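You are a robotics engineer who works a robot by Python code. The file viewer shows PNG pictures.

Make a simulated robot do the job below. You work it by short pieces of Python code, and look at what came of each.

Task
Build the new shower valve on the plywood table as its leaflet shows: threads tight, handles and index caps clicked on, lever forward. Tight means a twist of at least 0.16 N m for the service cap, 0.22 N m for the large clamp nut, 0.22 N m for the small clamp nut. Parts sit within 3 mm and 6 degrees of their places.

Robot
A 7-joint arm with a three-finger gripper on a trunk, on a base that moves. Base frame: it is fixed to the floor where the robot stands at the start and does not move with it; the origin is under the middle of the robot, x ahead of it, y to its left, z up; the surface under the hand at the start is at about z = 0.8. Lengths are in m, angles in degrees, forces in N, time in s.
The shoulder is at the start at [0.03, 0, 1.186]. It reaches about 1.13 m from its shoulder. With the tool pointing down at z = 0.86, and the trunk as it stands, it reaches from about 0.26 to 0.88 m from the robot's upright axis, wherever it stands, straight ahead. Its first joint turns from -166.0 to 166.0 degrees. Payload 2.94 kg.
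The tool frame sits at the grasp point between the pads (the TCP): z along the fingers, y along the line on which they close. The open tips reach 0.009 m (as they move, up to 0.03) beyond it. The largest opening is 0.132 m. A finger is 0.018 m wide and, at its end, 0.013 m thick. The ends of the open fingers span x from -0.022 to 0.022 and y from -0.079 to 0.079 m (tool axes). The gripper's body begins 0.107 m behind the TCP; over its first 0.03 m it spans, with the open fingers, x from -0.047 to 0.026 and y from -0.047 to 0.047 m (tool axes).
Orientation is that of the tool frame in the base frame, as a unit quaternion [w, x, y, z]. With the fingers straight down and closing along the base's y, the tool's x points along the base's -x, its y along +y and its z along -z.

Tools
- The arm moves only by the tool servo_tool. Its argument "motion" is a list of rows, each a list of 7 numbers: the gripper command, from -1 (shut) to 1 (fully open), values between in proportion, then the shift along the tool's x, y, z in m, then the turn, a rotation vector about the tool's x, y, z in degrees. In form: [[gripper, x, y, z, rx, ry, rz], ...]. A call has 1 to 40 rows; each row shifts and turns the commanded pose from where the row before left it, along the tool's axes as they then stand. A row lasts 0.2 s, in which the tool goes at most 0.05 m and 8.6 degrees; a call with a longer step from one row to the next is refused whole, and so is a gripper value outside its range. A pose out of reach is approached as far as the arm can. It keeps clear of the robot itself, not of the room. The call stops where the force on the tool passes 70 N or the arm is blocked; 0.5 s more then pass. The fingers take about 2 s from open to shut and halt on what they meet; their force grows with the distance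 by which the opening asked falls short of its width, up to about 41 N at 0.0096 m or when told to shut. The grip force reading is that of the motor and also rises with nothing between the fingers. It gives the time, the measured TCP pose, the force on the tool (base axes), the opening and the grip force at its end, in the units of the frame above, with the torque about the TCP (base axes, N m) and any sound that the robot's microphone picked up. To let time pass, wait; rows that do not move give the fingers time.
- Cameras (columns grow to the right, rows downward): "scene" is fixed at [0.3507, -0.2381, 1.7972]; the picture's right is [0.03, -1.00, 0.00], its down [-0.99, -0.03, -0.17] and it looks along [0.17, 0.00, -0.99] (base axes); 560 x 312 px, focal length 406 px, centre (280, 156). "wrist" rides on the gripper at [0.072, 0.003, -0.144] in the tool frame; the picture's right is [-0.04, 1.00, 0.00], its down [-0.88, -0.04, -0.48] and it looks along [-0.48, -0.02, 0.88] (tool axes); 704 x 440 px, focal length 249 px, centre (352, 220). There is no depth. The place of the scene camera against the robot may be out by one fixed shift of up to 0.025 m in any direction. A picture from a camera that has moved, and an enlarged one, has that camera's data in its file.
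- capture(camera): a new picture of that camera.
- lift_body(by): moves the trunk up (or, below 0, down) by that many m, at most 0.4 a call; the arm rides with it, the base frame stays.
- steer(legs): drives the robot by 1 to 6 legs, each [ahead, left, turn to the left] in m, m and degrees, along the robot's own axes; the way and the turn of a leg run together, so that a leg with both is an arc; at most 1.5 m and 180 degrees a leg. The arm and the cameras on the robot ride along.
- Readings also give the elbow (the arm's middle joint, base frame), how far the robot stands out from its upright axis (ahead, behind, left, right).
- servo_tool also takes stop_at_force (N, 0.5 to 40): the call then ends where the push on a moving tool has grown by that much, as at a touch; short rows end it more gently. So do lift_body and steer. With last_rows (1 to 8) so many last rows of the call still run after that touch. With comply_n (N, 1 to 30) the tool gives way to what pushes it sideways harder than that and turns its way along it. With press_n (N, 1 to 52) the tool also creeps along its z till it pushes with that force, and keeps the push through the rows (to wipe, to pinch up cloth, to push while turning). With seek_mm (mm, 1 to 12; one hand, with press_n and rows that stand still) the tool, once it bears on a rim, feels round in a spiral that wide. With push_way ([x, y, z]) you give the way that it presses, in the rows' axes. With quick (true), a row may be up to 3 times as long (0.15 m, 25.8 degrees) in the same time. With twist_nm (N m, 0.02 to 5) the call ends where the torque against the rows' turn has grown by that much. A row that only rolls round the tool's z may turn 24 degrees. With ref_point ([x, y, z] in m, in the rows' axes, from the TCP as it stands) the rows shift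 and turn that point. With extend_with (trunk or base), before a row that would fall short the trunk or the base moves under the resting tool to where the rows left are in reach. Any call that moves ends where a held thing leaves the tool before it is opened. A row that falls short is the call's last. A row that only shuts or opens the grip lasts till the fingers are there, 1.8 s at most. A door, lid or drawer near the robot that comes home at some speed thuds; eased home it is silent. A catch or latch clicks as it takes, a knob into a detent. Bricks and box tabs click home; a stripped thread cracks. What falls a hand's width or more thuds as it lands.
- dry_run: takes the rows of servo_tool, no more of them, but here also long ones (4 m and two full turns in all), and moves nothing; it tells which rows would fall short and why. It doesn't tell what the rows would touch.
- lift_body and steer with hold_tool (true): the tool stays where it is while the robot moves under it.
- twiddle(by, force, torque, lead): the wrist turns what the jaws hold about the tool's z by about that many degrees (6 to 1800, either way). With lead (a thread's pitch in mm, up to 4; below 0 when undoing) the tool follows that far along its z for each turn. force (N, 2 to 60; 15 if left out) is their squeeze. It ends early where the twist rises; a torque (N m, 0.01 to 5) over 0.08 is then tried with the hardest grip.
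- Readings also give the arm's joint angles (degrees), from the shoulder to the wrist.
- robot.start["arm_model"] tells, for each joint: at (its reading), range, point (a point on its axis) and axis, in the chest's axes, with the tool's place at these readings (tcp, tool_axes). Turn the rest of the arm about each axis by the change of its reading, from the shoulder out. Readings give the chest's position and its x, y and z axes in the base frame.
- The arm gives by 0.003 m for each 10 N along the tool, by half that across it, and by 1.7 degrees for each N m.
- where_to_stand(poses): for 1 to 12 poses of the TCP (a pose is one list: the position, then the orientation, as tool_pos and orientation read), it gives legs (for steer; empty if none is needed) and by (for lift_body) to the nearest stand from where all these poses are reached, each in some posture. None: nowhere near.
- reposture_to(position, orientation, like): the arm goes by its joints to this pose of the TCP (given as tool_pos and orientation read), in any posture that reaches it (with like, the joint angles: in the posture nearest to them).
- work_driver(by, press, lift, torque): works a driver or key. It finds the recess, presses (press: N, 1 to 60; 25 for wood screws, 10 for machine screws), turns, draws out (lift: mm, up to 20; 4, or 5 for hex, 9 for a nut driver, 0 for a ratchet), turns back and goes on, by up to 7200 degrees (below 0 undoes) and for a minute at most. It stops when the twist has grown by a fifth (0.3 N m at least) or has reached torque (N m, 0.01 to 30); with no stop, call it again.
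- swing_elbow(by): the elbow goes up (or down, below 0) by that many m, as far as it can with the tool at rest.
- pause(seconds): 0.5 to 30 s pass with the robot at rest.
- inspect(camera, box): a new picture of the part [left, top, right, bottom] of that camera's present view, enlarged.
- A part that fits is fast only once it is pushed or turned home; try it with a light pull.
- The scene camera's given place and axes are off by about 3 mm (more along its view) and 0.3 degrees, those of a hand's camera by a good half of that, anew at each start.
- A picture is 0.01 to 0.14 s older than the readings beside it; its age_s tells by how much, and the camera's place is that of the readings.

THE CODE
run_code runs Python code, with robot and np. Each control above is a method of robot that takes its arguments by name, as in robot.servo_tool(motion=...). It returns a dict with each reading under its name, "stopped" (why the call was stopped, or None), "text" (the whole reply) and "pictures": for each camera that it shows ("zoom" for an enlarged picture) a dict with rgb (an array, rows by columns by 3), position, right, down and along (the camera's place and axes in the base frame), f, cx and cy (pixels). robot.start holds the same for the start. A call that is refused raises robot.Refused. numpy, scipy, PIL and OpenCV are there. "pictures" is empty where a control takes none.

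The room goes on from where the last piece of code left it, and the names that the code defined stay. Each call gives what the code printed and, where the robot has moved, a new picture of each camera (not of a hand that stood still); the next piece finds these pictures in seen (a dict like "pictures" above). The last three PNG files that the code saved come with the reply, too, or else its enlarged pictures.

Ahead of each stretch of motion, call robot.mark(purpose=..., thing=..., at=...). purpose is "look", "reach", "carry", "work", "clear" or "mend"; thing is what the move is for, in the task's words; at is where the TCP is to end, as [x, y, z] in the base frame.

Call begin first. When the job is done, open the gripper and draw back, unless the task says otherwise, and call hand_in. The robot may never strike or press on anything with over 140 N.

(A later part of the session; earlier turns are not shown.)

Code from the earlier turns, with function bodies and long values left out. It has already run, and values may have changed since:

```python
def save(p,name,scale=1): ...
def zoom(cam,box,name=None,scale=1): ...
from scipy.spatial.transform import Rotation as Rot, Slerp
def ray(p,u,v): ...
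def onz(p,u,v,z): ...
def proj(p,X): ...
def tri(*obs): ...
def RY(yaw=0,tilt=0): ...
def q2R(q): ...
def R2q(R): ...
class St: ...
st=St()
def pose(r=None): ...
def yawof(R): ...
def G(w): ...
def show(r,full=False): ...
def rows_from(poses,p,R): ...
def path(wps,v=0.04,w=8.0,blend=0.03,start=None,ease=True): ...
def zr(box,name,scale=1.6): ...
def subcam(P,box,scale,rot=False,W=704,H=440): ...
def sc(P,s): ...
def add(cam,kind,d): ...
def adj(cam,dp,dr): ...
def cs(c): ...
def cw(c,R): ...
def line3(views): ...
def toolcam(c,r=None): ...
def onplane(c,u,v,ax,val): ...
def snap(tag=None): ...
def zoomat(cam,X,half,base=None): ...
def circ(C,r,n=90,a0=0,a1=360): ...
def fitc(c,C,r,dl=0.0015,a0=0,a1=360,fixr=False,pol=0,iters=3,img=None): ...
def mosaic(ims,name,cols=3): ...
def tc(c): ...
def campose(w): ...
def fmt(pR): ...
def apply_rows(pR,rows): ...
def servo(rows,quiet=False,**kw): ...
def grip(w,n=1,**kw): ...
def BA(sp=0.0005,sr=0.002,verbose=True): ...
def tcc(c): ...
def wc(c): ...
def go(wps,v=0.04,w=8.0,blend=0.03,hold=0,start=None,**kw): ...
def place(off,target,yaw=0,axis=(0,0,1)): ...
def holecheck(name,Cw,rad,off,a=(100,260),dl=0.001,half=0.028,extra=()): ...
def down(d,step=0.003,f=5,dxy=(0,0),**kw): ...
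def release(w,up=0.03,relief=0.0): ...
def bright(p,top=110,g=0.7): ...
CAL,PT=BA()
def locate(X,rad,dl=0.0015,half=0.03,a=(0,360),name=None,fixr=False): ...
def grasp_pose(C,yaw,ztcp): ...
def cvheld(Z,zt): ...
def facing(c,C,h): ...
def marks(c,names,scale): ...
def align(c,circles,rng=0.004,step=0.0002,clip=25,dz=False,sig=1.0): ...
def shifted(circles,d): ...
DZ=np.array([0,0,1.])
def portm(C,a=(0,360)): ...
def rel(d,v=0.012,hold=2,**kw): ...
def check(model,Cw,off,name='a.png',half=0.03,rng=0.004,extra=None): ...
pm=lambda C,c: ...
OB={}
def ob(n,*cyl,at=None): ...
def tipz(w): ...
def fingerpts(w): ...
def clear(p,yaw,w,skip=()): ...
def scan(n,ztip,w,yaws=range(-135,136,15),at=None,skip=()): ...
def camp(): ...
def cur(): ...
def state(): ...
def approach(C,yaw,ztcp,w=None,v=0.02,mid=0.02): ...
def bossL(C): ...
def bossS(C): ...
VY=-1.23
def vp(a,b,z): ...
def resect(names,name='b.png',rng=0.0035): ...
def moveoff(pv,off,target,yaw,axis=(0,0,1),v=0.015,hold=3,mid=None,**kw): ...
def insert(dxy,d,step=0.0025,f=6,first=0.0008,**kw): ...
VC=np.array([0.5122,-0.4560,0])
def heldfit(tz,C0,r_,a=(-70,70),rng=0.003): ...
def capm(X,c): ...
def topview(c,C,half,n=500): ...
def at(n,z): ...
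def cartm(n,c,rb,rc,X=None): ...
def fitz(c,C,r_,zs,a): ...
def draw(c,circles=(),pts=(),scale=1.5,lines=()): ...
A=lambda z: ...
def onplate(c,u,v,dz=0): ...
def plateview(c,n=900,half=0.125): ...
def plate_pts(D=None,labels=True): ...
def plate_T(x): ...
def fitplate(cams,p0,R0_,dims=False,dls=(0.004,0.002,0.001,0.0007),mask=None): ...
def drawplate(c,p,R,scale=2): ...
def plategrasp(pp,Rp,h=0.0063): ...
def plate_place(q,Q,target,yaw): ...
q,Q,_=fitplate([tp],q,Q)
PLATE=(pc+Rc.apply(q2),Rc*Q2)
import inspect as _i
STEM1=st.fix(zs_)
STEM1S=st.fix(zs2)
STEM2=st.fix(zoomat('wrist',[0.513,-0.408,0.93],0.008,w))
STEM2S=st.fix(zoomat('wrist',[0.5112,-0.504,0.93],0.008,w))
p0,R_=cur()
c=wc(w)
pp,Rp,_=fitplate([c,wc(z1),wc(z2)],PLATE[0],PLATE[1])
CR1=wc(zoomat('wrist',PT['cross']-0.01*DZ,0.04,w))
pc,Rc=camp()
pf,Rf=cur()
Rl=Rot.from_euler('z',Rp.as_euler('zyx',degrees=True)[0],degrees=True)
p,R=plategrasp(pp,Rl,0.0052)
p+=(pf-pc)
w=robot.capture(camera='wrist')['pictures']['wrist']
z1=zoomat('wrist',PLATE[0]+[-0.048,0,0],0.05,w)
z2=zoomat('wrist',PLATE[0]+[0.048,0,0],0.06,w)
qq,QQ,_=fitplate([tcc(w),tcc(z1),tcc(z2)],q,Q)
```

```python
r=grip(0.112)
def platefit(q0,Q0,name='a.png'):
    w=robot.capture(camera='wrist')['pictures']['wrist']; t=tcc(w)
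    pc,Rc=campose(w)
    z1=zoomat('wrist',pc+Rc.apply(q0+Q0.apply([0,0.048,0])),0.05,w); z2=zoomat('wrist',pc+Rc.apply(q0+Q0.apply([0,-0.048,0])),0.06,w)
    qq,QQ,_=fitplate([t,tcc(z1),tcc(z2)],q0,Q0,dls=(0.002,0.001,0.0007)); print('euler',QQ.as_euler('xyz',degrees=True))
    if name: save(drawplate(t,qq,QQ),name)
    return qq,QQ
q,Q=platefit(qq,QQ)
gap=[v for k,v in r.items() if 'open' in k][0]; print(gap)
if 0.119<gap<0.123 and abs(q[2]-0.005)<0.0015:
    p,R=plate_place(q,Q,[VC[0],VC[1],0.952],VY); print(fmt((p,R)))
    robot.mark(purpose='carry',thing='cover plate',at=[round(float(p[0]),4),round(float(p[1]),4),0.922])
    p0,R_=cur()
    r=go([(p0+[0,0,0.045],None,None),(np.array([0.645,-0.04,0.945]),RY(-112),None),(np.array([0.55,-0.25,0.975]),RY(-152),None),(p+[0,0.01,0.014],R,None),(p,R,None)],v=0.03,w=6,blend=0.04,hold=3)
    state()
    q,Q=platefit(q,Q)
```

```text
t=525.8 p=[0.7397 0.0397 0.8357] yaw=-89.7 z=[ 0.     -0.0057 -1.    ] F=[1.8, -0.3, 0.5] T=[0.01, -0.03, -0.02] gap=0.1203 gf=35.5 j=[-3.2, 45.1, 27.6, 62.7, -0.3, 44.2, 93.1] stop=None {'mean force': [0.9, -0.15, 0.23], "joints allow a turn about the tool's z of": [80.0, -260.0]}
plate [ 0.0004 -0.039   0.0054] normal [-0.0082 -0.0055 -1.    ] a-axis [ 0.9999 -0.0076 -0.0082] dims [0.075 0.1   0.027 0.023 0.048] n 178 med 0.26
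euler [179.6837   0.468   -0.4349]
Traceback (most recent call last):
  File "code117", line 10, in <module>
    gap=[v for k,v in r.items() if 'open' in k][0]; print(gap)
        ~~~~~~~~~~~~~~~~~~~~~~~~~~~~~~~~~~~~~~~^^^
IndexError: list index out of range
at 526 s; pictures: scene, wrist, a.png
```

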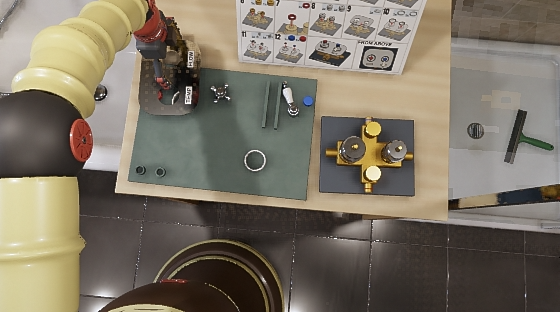

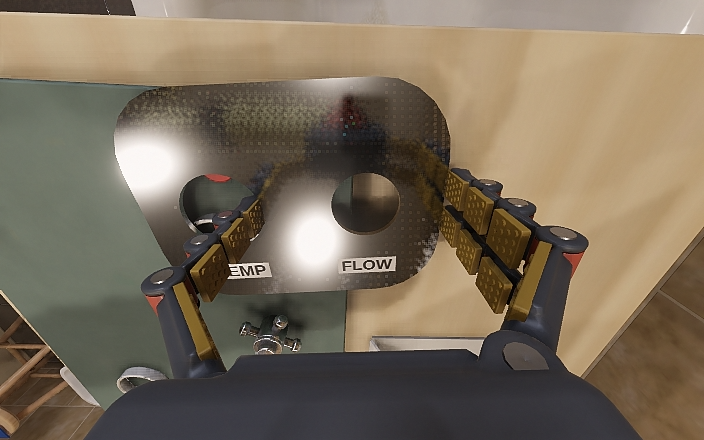

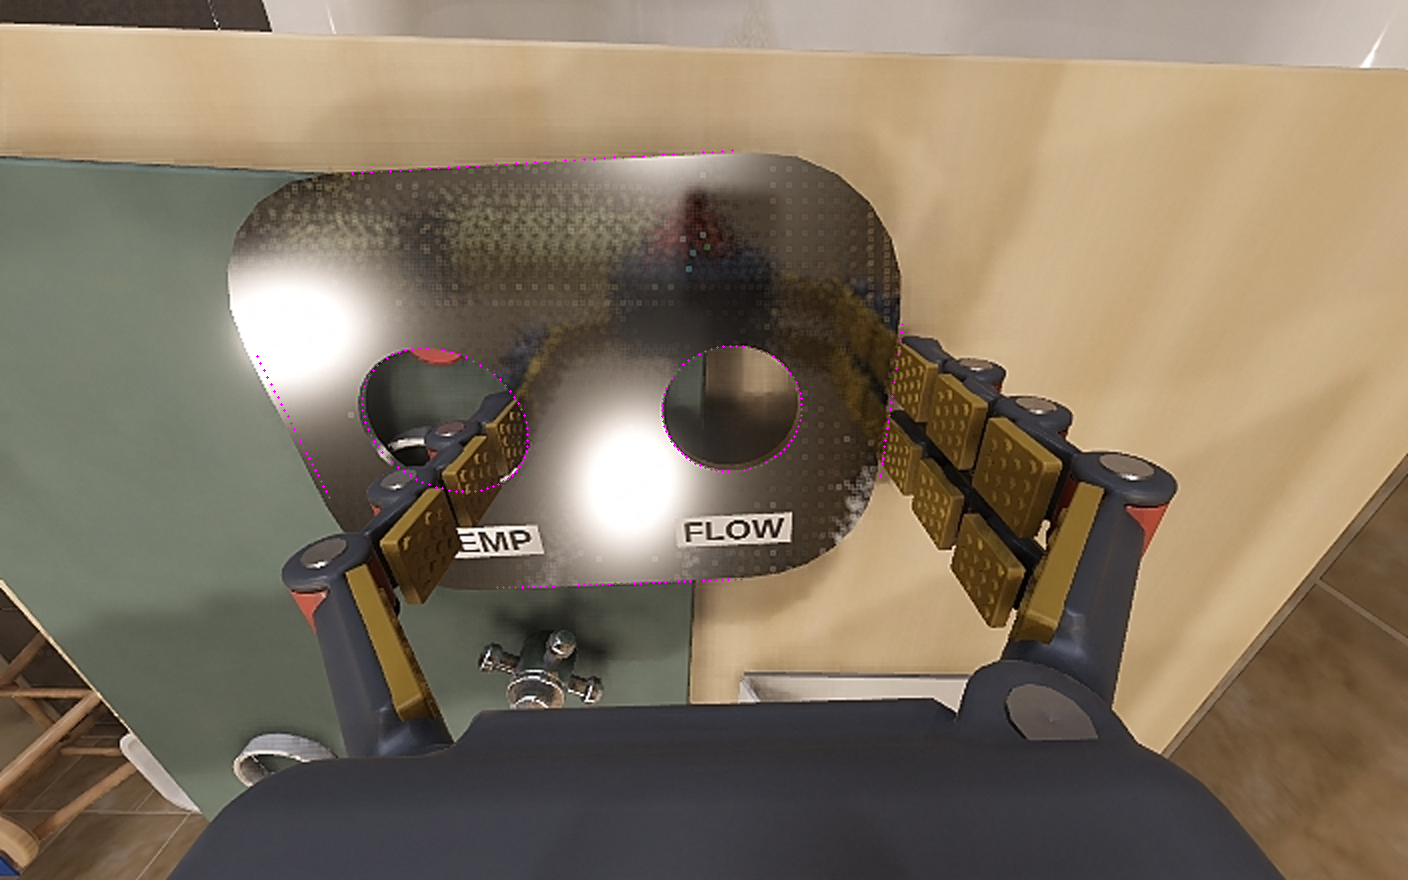

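```python
print([k for k in r.keys()])
p,R=plate_place(q,Q,[VC[0],VC[1],0.952],VY); print(fmt((p,R)))
robot.mark(purpose='carry',thing='cover plate',at=[round(float(p[0]),4),round(float(p[1]),4),0.922])
p0,R_=cur()
r=go([(p0+[0,0,0.045],None,None),(np.array([0.645,-0.04,0.945]),RY(-112),None),(np.array([0.55,-0.25,0.975]),RY(-152),None),(p+[0,0.01,0.014],R,None),(p,R,None)],v=0.03,w=6,blend=0.04,hold=3)
state()
q,Q=platefit(q,Q)
```

```text
['stopped', 'text', 't', 'tool_pos', 'orientation', 'wrist_force', 'mean force', 'ft_torque', 'finger_gap', 'grasp_force', 'joint angles', 'elbow', "joints allow a turn about the tool's z of", 'trunk travel left (down, up)', 'robot x, y, heading', 'stands out', 'chest position', 'chest axes', 'pictures']
[ 0.5107 -0.495   0.9572] yaw=178.34 z=[-0.008   0.0057]
t=532.1 p=[ 0.5105 -0.4939  0.9542] yaw=178.4 z=[-0.0059  0.0101 -0.9999] F=[-0.2, -0.1, -2.3] T=[-0.08, 0.0, 0.0] gap=0.1203 gf=34.6 j=[45.9, 33.4, 26.1, 69.2, 0.1, 51.6, 135.5] stop=None {'mean force': [0.14, -0.07, -1.78], "joints allow a turn about the tool's z of": [30.0, -300.0]}
cmd [ 0.5107 -0.495   0.9572] yaw=178.34 z=[-0.008   0.0057] | cam [ 0.5106 -0.4949  0.955 ] yaw=178.41 z=[-0.0054  0.0081] | fused [ 0.5106 -0.4944  0.9546] yaw=178.40 z=[-0.0056  0.0091]
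plate [ 0.0004 -0.0391  0.0057] normal [-0.0055  0.0213 -0.9998] a-axis [ 1.      0.001  -0.0055] dims [0.075 0.1   0.027 0.023 0.048] n 194 med 0.11
euler [-178.7816    0.3149    0.0589]
at 532 s; pictures: scene, wrist, a.png
```

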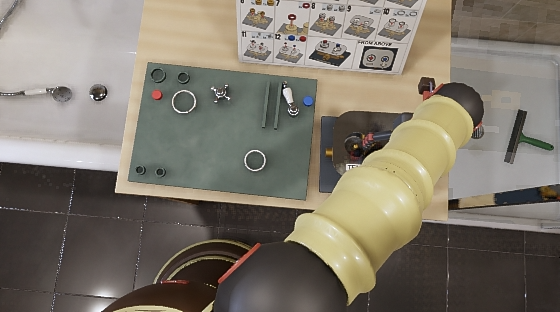

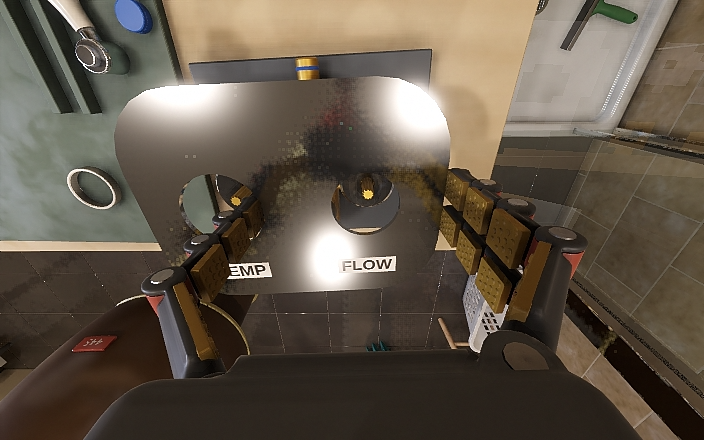

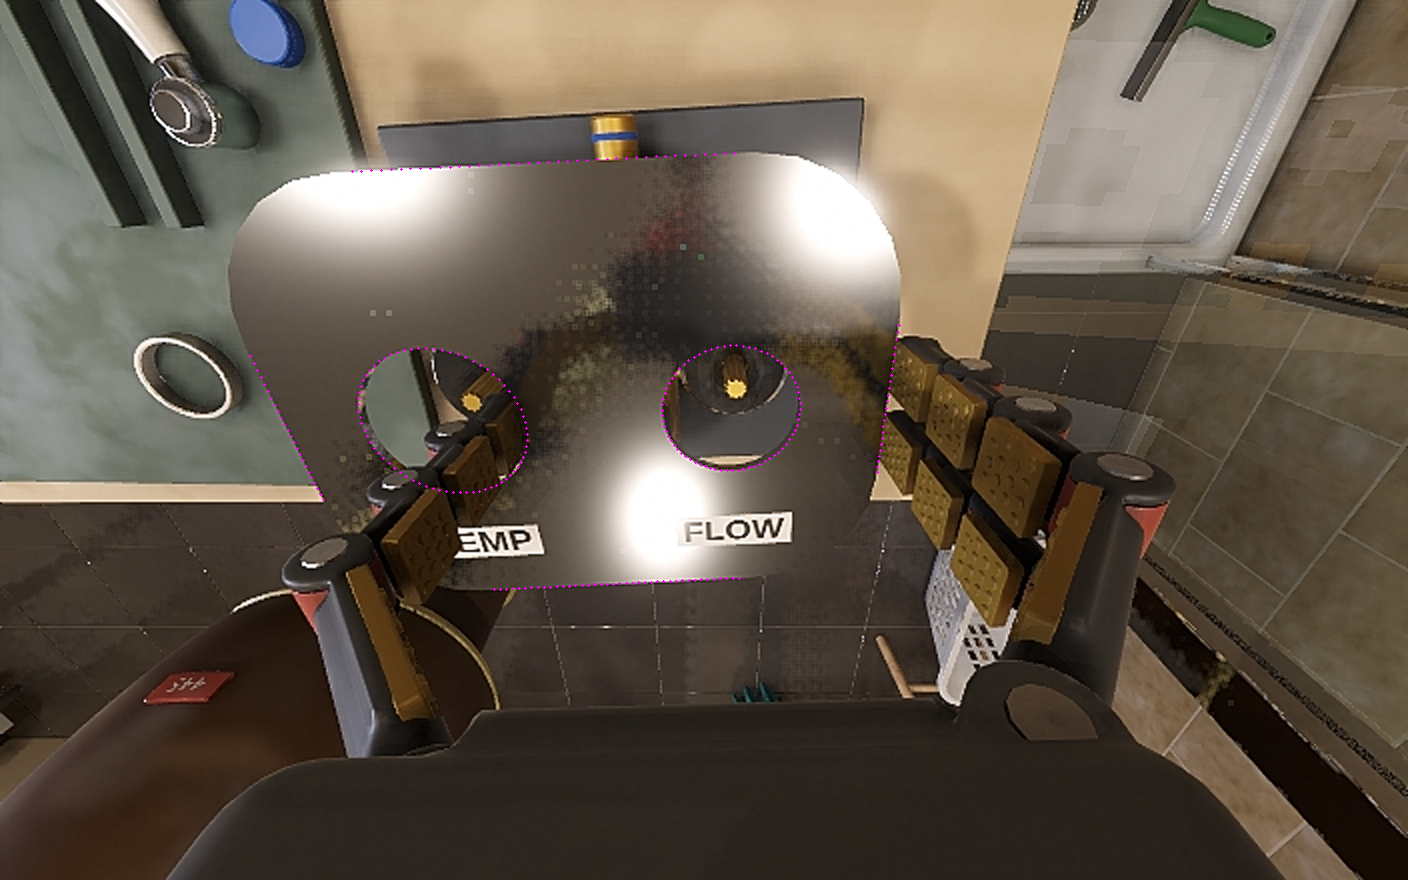

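```python
w=robot.capture(camera='wrist')['pictures']['wrist']
zL=zoomat('wrist',[0.513,-0.408,0.931],0.02,w); zS=zoomat('wrist',[0.5112,-0.504,0.931],0.02,w)
def stemtop(c,C0,rng=0.004):
    # bright star face: centroid of the saturated yellow blob
    T=topview(c,C0,0.009,180).astype(float); m=(T[...,0]>170)&(T[...,1]>120)&(T[...,0]-T[...,2]>60)
    from scipy.ndimage import label,binary_opening
    m=binary_opening(m,iterations=4); L,n=label(m); k=1+np.argmax([(L==i+1).sum() for i in range(n)]); ij=np.argwhere(L==k).mean(0)
    return np.array([C0[0]+0.009-ij[0]*0.018/179,C0[1]+0.009-ij[1]*0.018/179,C0[2]]),np.sqrt((L==k).sum()/np.pi)*0.0001
SL=stemtop(wc(zL),[0.513,-0.408,0.931]); SS=stemtop(wc(zS),[0.5112,-0.504,0.931]); print(SL,SS)
pc,Rc=camp(); Pw=pc+Rc.apply(q); Rw=Rc*Q
print('holes',Pw+Rw.apply([0,0.048,0]),Pw+Rw.apply([0,-0.048,0]),Rw.as_euler('zyx',degrees=True))
save(draw(wc(zL),[(SL[0],0.0035)]),'a.png'); save(draw(wc(zS),[(SS[0],0.0035),(np.r_[SS[0][:2],0.910],0.0199)]),'b.png')
t=tcc(w)
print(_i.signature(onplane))
for uv in [(490,393),(425,437),(447,428),(513,397),(367,490),(390,480)]:
    o,d=ray(t,uv[0]/2,uv[1]/2); print(uv,o+d*(0.009-o[0])/d[0])
```

```text
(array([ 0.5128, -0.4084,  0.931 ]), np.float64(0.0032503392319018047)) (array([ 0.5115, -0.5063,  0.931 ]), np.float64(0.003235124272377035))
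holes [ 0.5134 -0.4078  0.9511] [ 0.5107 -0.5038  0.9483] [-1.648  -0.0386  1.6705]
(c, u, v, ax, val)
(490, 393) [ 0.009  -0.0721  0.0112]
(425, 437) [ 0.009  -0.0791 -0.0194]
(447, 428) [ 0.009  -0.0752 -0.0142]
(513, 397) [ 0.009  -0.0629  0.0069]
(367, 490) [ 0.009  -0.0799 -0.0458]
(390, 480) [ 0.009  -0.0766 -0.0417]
at 532 s; pictures: a.png, b.png
```

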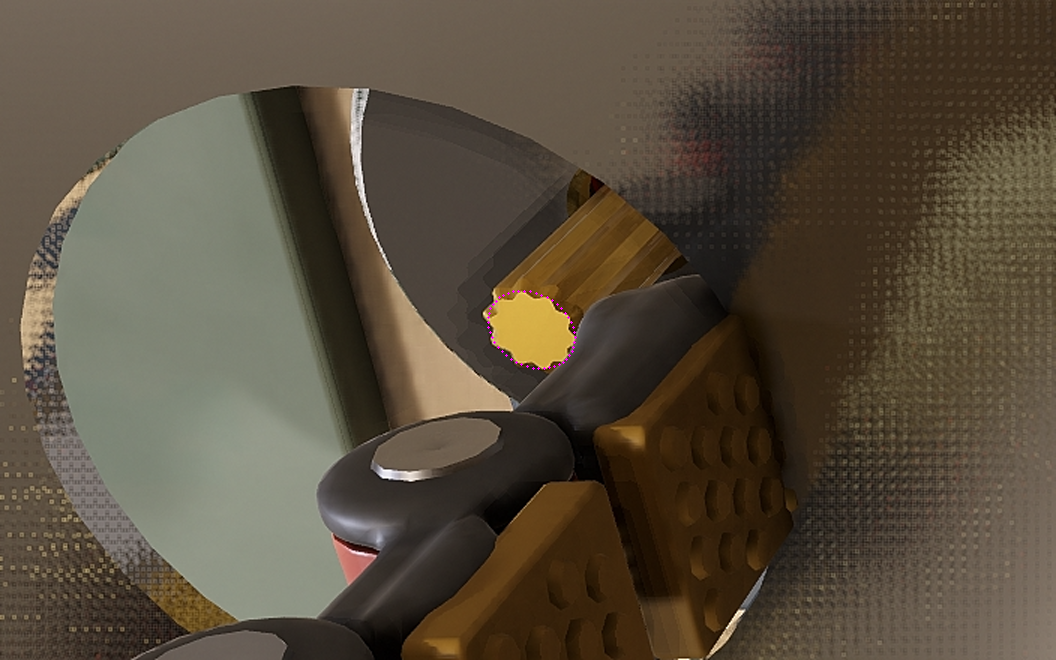

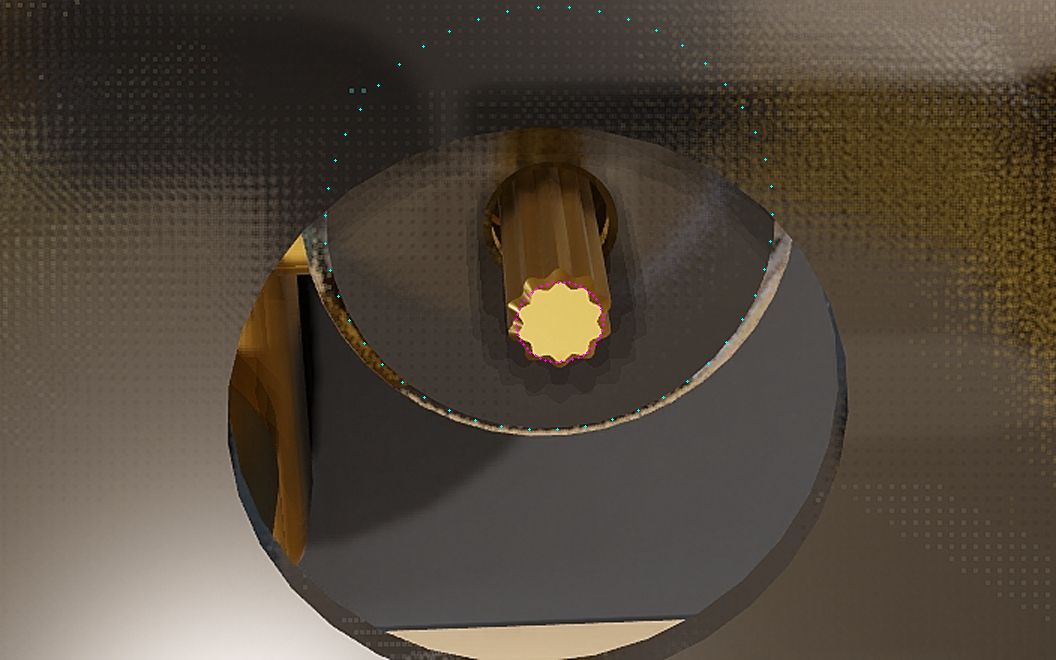

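```python
aS=fitc(wc(zS),np.r_[SS[0][:2],0.910],0.0199,dl=0.001,a0=95,a1=265); print(aS)
aL=fitc(wc(zL),np.r_[SL[0][:2],0.910],0.0238,dl=0.0015,a0=85,a1=140,fixr=True); print(aL)
mosaic([draw(wc(zL),[(aL[0],aL[1])],scale=1),draw(wc(zS),[(aS[0],aS[1])],scale=1)],'a.png',2)
for zz in [0.930,0.932,0.934,0.936]:
    A=stemtop(wc(zL),[0.513,-0.408,zz])[0];B=stemtop(wc(zS),[0.5112,-0.504,zz])[0]; print(zz,A,B,np.linalg.norm(A-B))
# earlier views
print(tri((STEM2,*proj(STEM2,stemtop(STEM2,[0.513,-0.408,0.931])[0])),(STEM1,*proj(STEM1,[0.5133,-0.4079,0.930]))))
print(tri((STEM1S,*proj(STEM1S,stemtop(STEM1S,[0.5112,-0.504,0.931])[0])),(STEM2S,*proj(STEM2S,[0.5129,-0.5044,0.930]))))
print(stemtop(STEM2,[0.513,-0.408,0.932]),stemtop(STEM1S,[0.5112,-0.504,0.932]))
# other things seen from here
for n in ['blue','ringS','lever']:
    print(n,proj(wc(w),PT[n])*2)
```

```text
(array([ 0.5114, -0.5063,  0.91  ]), np.float64(0.019925153372241274), 0.8583333333333333)
(array([ 0.5142, -0.4093,  0.91  ]), 0.0238, 0.9833333333333333)
0.93 [ 0.5124 -0.4078  0.93  ] [ 0.5111 -0.5063  0.93  ] 0.09849507022727308
0.932 [ 0.5133 -0.4089  0.932 ] [ 0.512  -0.5062  0.932 ] 0.09731495073979589
0.934 [ 0.5107 -0.4018  0.934 ] [ 0.5128 -0.5062  0.934 ] 0.10441509461637334
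0.936 [ 0.5116 -0.403   0.936 ] [ 0.5137 -0.5061  0.936 ] 0.1031356638682872
(array([ 0.5121, -0.4078,  0.9321]), [5.1118202597219546e-05, 5.1118202597097696e-05])
(array([ 0.5116, -0.5043,  0.9325]), [3.1919456690580905e-05, 3.191945669076555e-05])
(array([ 0.5121, -0.4077,  0.932 ]), np.float64(0.0031805484091459555)) (array([ 0.5124, -0.5056,  0.932 ]), np.float64(0.008358769049168787))
blue [259.2214  34.1084]
ringS [185.3011 380.5484]
lever [171.1349 115.0375]
at 532 s; pictures: a.png
```

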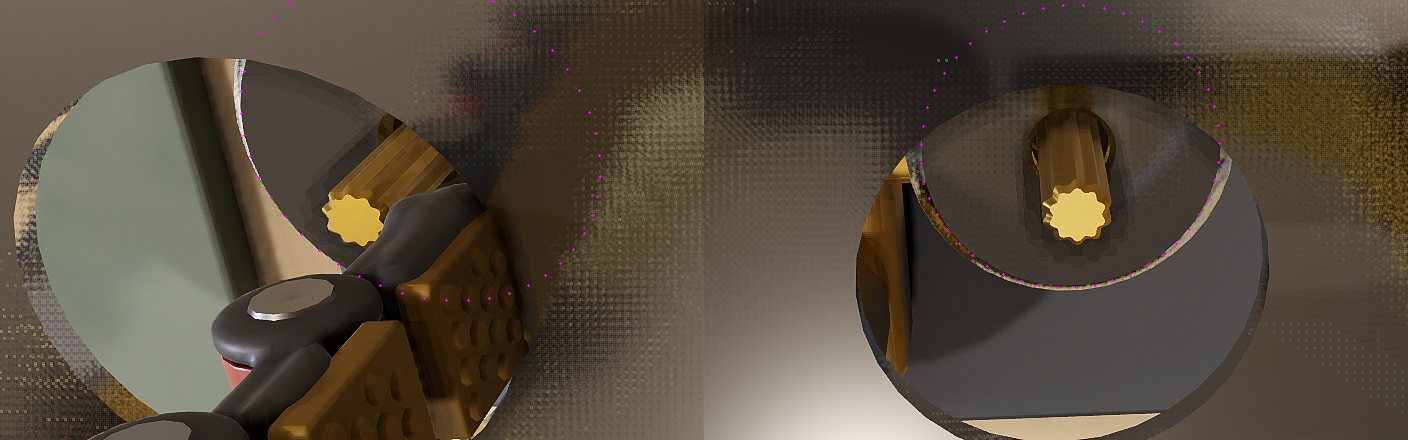

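```python
pc,Rc=camp()
Rt=Rot.from_euler('z',-1.65,degrees=True)*Rot.from_euler('x',3.5,degrees=True)
R=Rt*Q.inv(); tgt=np.array([0.5131,-0.4580,0.9215]); p=tgt-R.apply(q); print(fmt((p,R)), 'thumb tip',p+R.apply([0,-0.066,0.0135]))
r=go([(p+[0,0,0.014],R,None),(p,R,None)],v=0.012,w=2,start=(pc,Rc),stop_at_force=3,hold=2)
state()
q,Q=platefit(q,Q,None)
w=robot.capture(camera='wrist')['pictures']['wrist']
zL=zoomat('wrist',[0.513,-0.408,0.915],0.033,w); zS=zoomat('wrist',[0.5112,-0.504,0.915],0.033,w)
pc,Rc=camp(); Pw=pc+Rc.apply(q); Rw=Rc*Q
HL,HS=Pw+Rw.apply([0,0.048,0]),Pw+Rw.apply([0,-0.048,0]); print('holes',HL,HS,Rw.as_euler('zyx',degrees=True))
aS=fitc(wc(zS),np.r_[HS[:2],0.910],0.0199,dl=0.0015,a0=60,a1=300); print(aS)
aL=fitc(wc(zL),np.r_[HL[:2],0.910],0.0238,dl=0.0015,a0=70,a1=170,fixr=True); print(aL)
save(draw(wc(zL),[(aL[0],aL[1])]),'a.png'); save(draw(wc(zS),[(aS[0],aS[1])]),'b.png')
```

```text
[ 0.5117 -0.4973  0.9256] yaw=178.41 z=[-0.0043  0.04  ] thumb tip [ 0.5134 -0.4308  0.9148]
t=533.9 p=[ 0.5107 -0.4949  0.9257] yaw=178.5 z=[-0.0035  0.038  -0.9993] F=[-1.1, 0.5, -1.4] T=[-0.11, 0.01, -0.01] gap=0.1203 gf=34.6 j=[46.5, 36.4, 26.4, 67.6, 1.8, 51.1, 133.8] stop=None {'mean force': [0.09, -0.34, -1.61], "joints allow a turn about the tool's z of": [30.0, -300.0]}
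cmd [ 0.5117 -0.4973  0.9256] yaw=178.41 z=[-0.0043  0.04  ] | cam [ 0.511  -0.4971  0.9249] yaw=178.43 z=[-0.0041  0.0374] | fused [ 0.5109 -0.496   0.9253] yaw=178.47 z=[-0.0038  0.0377]
plate [ 0.0004 -0.0391  0.0057] normal [-0.0059  0.0223 -0.9997] a-axis [ 1.      0.001  -0.0059] dims [0.075 0.1   0.027 0.023 0.048] n 198 med 0.08
euler [-178.7245    0.3382    0.0554]
holes [ 0.5138 -0.41    0.9235] [ 0.5111 -0.5058  0.9178] [-1.6262 -0.1398  3.4105]
(array([ 0.5121, -0.5069,  0.91  ]), np.float64(0.019868430220195625), 0.7083333333333334)
(array([ 0.5145, -0.4107,  0.91  ]), 0.0238, 0.8083333333333333)
at 534 s; pictures: scene, wrist, a.png, b.png
```

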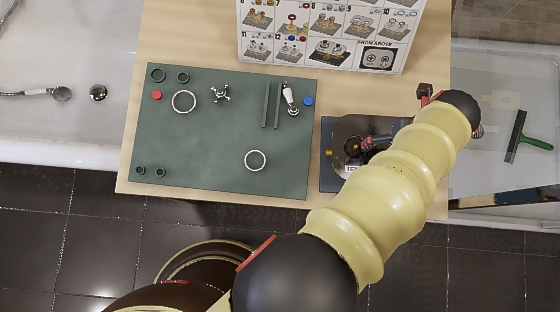

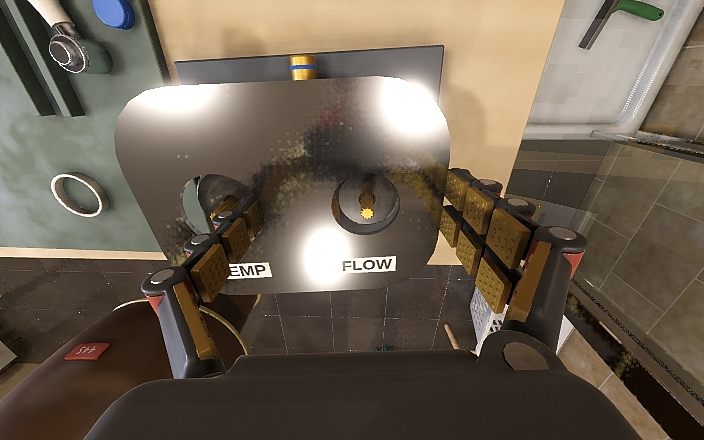

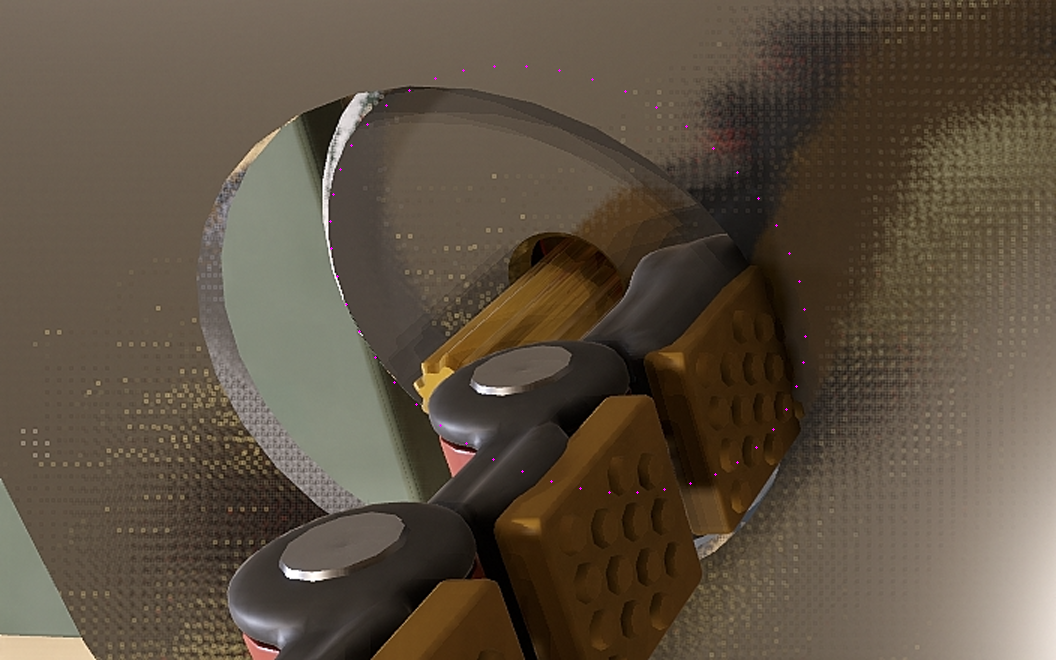

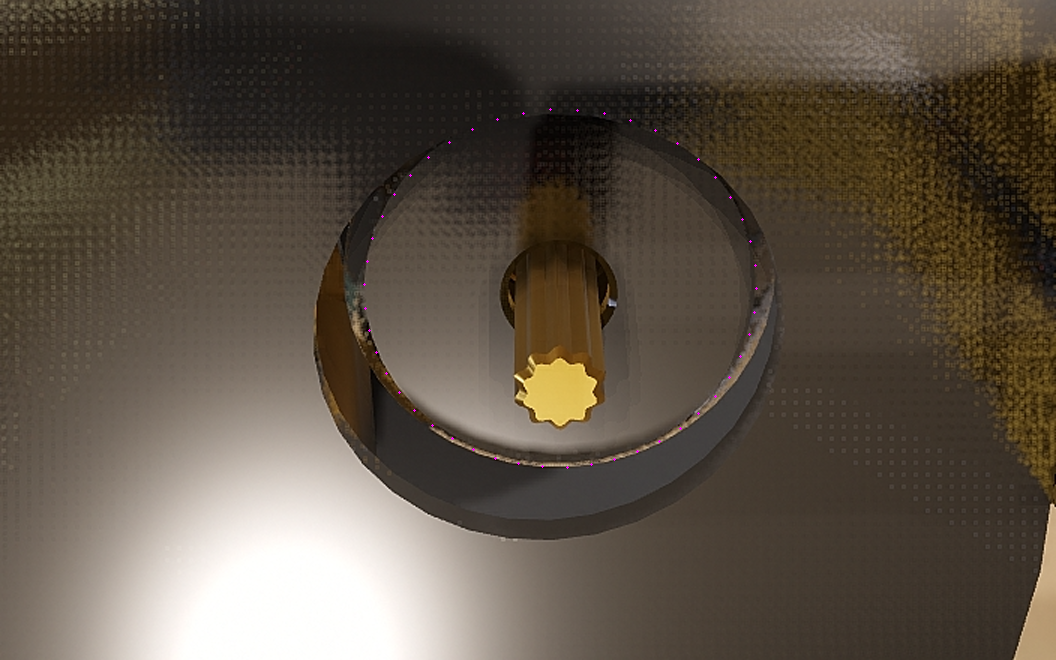

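```python
r=insert([0.0008,-0.0010],0.006,step=0.0015,f=2.5,first=0.001)
state()
q,Q=platefit(q,Q,None)
w=robot.capture(camera='wrist')['pictures']['wrist']
zL=zoomat('wrist',[0.513,-0.408,0.912],0.033,w); zS=zoomat('wrist',[0.5112,-0.504,0.912],0.033,w)
pc,Rc=camp(); Pw=pc+Rc.apply(q); Rw=Rc*Q
HL,HS=Pw+Rw.apply([0,0.048,0]),Pw+Rw.apply([0,-0.048,0]); print('holes',HL,HS,Rw.as_euler('zyx',degrees=True))
aS=fitc(wc(zS),np.r_[HS[:2],0.910],0.0199,dl=0.0012,a0=0,a1=360); print(aS)
aL=fitc(wc(zL),np.r_[HL[:2],0.910],0.0238,dl=0.0012,a0=50,a1=150,fixr=True); print(aL)
save(draw(wc(zL),[(aL[0],aL[1])]),'a.png'); save(draw(wc(zS),[(aS[0],aS[1])]),'b.png')
```

```text
t=535.2 p=[ 0.5122 -0.497   0.9191] yaw=178.5 z=[-0.0035  0.04   -0.9992] F=[-0.4, -0.2, -1.5] T=[-0.08, -0.02, 0.0] gap=0.1203 gf=34.6 j=[46.6, 37.2, 26.3, 67.0, 1.8, 51.0, 133.7] stop=None {"joints allow a turn about the tool's z of": [30.0, -300.0]}
cmd [ 0.5117 -0.497   0.9193] yaw=178.47 z=[-0.0038  0.0377] | cam [ 0.513  -0.4977  0.9191] yaw=178.51 z=[-0.0007  0.0377] | fused [ 0.5126 -0.4973  0.9191] yaw=178.51 z=[-0.0021  0.0388]
plate [ 0.0003 -0.0391  0.0057] normal [-0.0061  0.0219 -0.9997] a-axis [ 1.      0.0016 -0.0061] dims [0.075 0.1   0.027 0.023 0.048] n 190 med 0.12
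euler [-178.7453    0.3504    0.0907]
holes [ 0.5157 -0.4105  0.9178] [ 0.513  -0.5063  0.9121] [-1.5736 -0.343   3.4024]
(array([ 0.5131, -0.5054,  0.91  ]), np.float64(0.019821786214432906), 0.8250000000000001)
(array([ 0.5156, -0.4094,  0.91  ]), 0.0238, 0.8333333333333333)
at 535 s; pictures: scene, wrist, a.png, b.png
```

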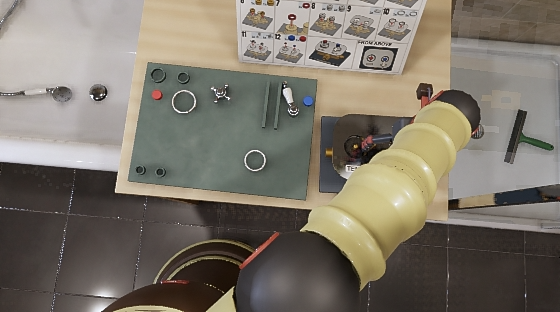

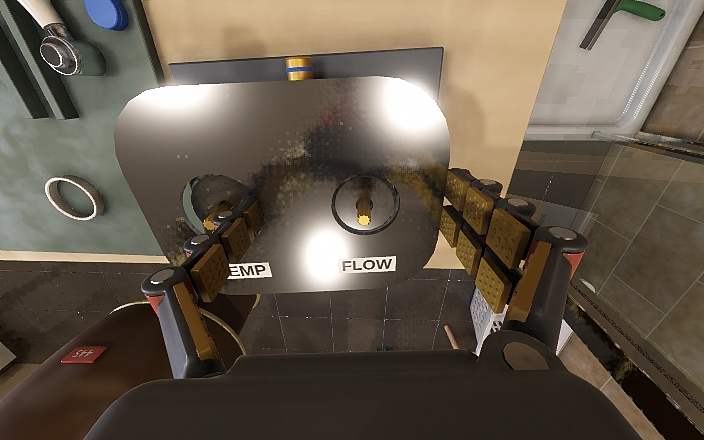

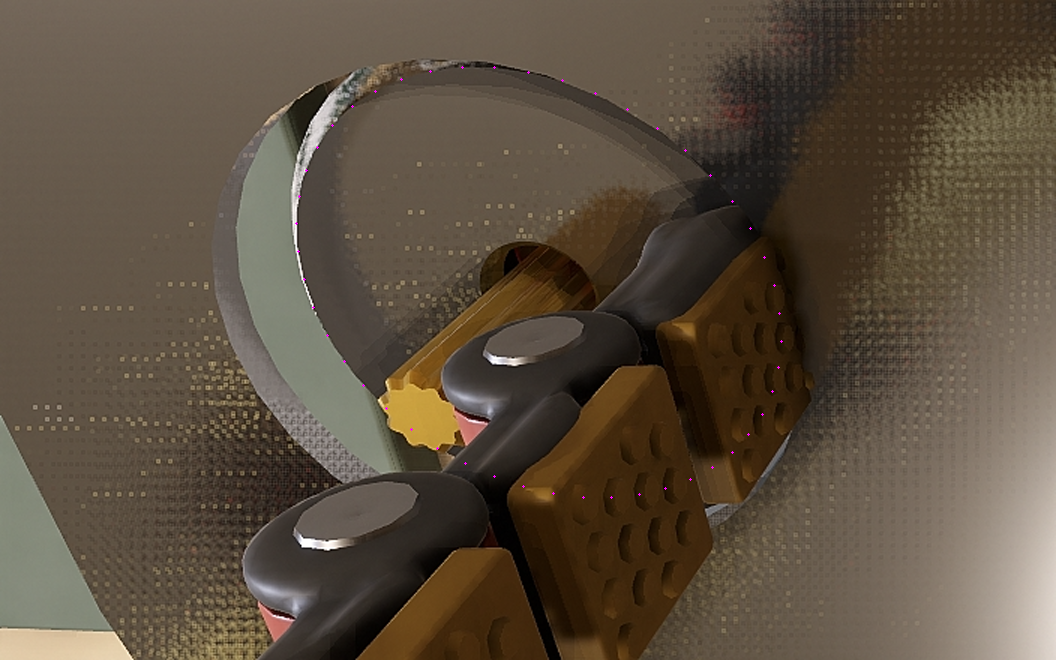

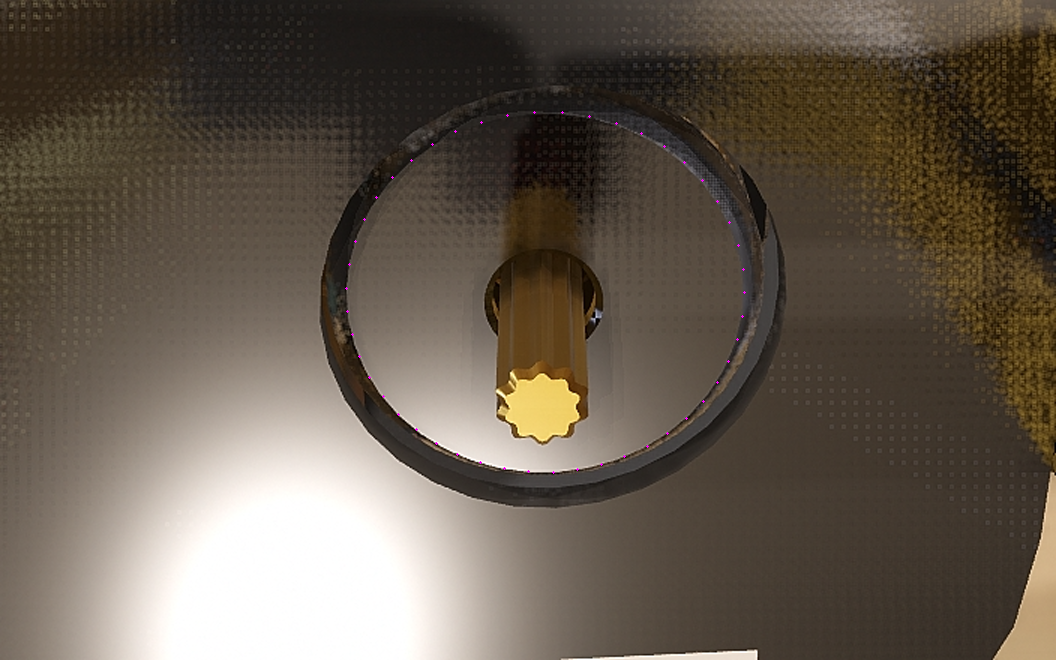

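```python
r=insert([0.0,0.0004],0.004,step=0.001,f=2.5,first=0.0008)
state()
q,Q=platefit(q,Q,None)
w=robot.capture(camera='wrist')['pictures']['wrist']
zL=zoomat('wrist',[0.513,-0.408,0.912],0.033,w); zS=zoomat('wrist',[0.5112,-0.504,0.912],0.033,w)
pc,Rc=camp(); Pw=pc+Rc.apply(q); Rw=Rc*Q
HL,HS=Pw+Rw.apply([0,0.048,0]),Pw+Rw.apply([0,-0.048,0]); print('holes',HL,HS,Rw.as_euler('zyx',degrees=True))
aS=fitc(wc(zS),np.r_[HS[:2],0.910],0.0199,dl=0.0012,a0=0,a1=360); print(aS)
aL=fitc(wc(zL),np.r_[HL[:2],0.910],0.0238,dl=0.0012,a0=50,a1=150,fixr=True); print(aL)
save(draw(wc(zL),[(aL[0],aL[1])]),'a.png'); save(draw(wc(zS),[(aS[0],aS[1])]),'b.png')
```

```text
t=536.3 p=[ 0.5109 -0.4973  0.9196] yaw=178.5 z=[-0.0035  0.038  -0.9993] F=[-0.5, -0.5, -2.3] T=[-0.05, -0.02, 0.01] gap=0.1203 gf=34.4 j=[46.5, 37.1, 26.4, 67.2, 1.8, 50.8, 133.8] stop=stopped in row 3: the force on the tool changed by as much as was asked; the commanded pose now lies on the row's line, as far along as the tool got {"joints allow a turn about the tool's z of": [30.0, -300.0], 'stopped in row 3': "the force on the tool changed by as much as was asked; the commanded pose now lies on the row's line, as far along as the tool got"}
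cmd [ 0.512  -0.4975  0.92  ] yaw=178.48 z=[-0.0019  0.038 ] | cam [ 0.5132 -0.4977  0.9203] yaw=178.46 z=[-0.0004  0.038 ] | fused [ 0.512  -0.4975  0.92  ] yaw=178.48 z=[-0.0019  0.038 ]
plate [ 0.0004 -0.0391  0.0057] normal [-0.0062  0.0222 -0.9997] a-axis [ 1.      0.0013 -0.0062] dims [0.075 0.1   0.027 0.023 0.048] n 194 med 0.09
euler [-178.7284    0.3545    0.0749]
holes [ 0.5159 -0.4105  0.919 ] [ 0.5132 -0.5063  0.9132] [-1.603  -0.3679  3.4418]
(array([ 0.5131, -0.5061,  0.91  ]), np.float64(0.019883462742611113), 0.9083333333333333)
(array([ 0.5162, -0.4111,  0.91  ]), 0.0238, 0.5416666666666666)
at 536 s; pictures: scene, wrist, a.png, b.png
```

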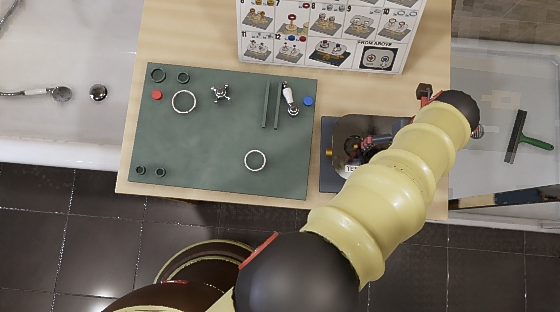

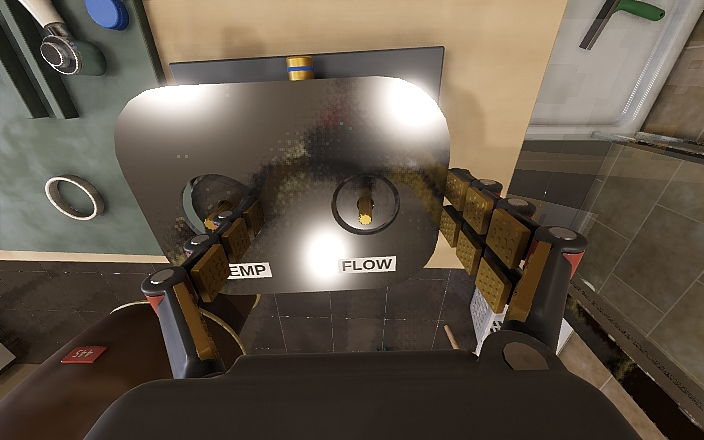

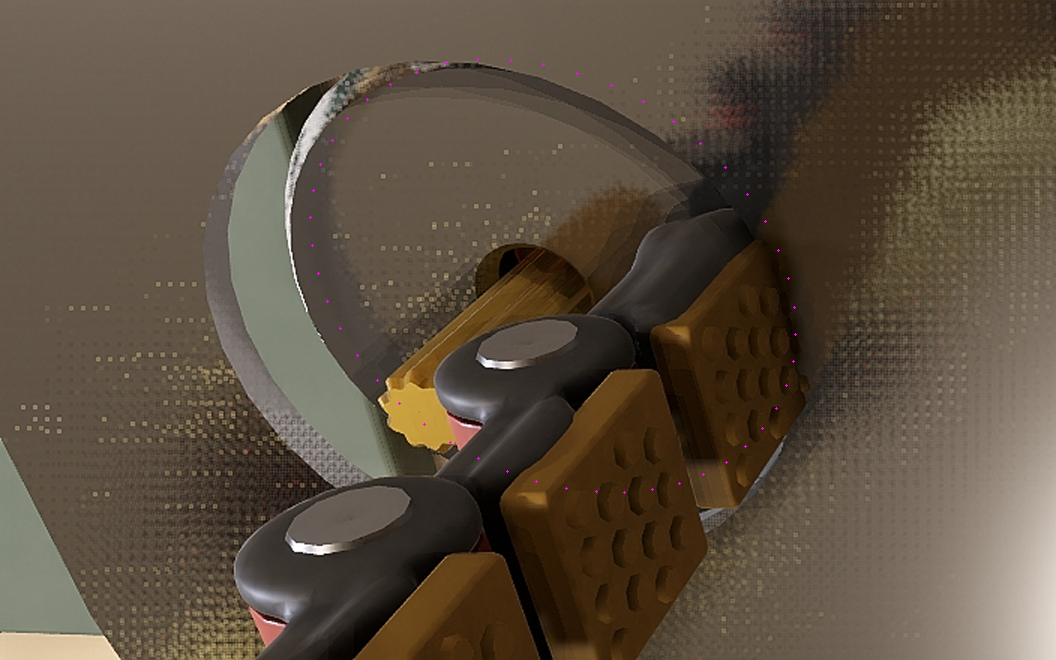

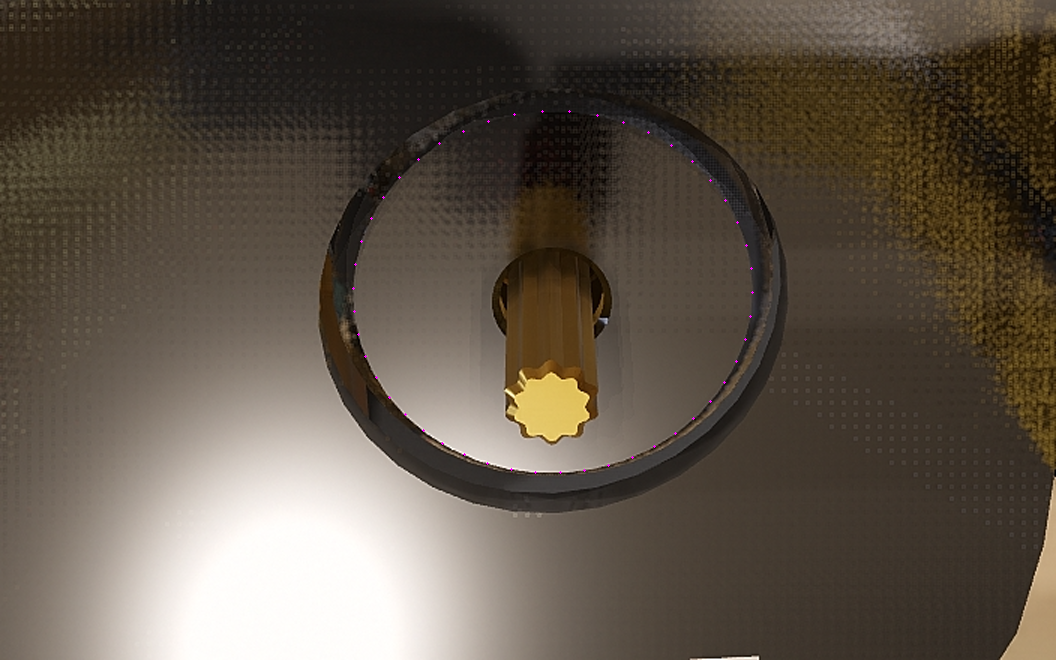

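```python
r=servo([[G(0.126),0,0,0,0,0,0]]*3)
print(r['text'][:600])
w=robot.capture(camera='wrist')['pictures']['wrist']; c=wc(w)
zL=zoomat('wrist',[0.513,-0.408,0.90],0.05,w); zS=zoomat('wrist',[0.5112,-0.504,0.90],0.06,w)
pp,Rp,_=fitplate([c,wc(zL),wc(zS)],np.array([0.5143,-0.4578,0.897]),Rot.from_euler('z',-1.5,degrees=True))
save(drawplate(c,pp,Rp),'a.png')
```

```text
t=537.4 p=[ 0.5109 -0.4975  0.9196] yaw=178.5 z=[-0.0055  0.0401 -0.9992] F=[-0.1, 0.3, -0.4] T=[-0.01, 0.03, -0.01] gap=0.1259 gf=0.0 j=[46.5, 37.2, 26.3, 67.0, 1.8, 51.0, 133.8] stop=None {'mean force': [-0.06, 0.02, -0.56], "joints allow a turn about the tool's z of": [30.0, -300.0]}
t: 537.4
tool_pos: [0.5109, -0.4975, 0.9196]
orientation: [-0.02, 1.0, -0.013, -0.003]
wrist_force: [-0.1, 0.3, -0.4]
mean force: [-0.06, 0.02, -0.56]
ft_torque: [-0.01, 0.03, -0.01]
finger_gap: 0.1259
grasp_force: 0.0
joint angles: [46.5, 37.2, 26.3, 67.0, 1.8, 51.0, 133.8]
elbow: [0.2729, -0.2581, 1.4313]
joints allow a turn about the tool's z of: [30.0, -300.0]
trunk travel left (down, up): [-0.253, 0.287]
robot x, y, heading: [-0.0008, 0.004, 0.0]
stands out: [0.608, 0.27, 0.27, 0.586]
chest position: [0.0065, -0.0036, 1.1881]
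chest axes: [[1.0, 0.0, -0.0044], [0.0, 1.0, 0.0032], [0.0044, 
plate [ 0.5142 -0.4569  0.8983] normal [-0.017   0.0556  0.9983] a-axis [ 0.9991 -0.0373  0.0191] dims [0.075 0.1   0.027 0.023 0.048] n 129 med 0.19
at 537 s; pictures: scene, wrist, a.png
```

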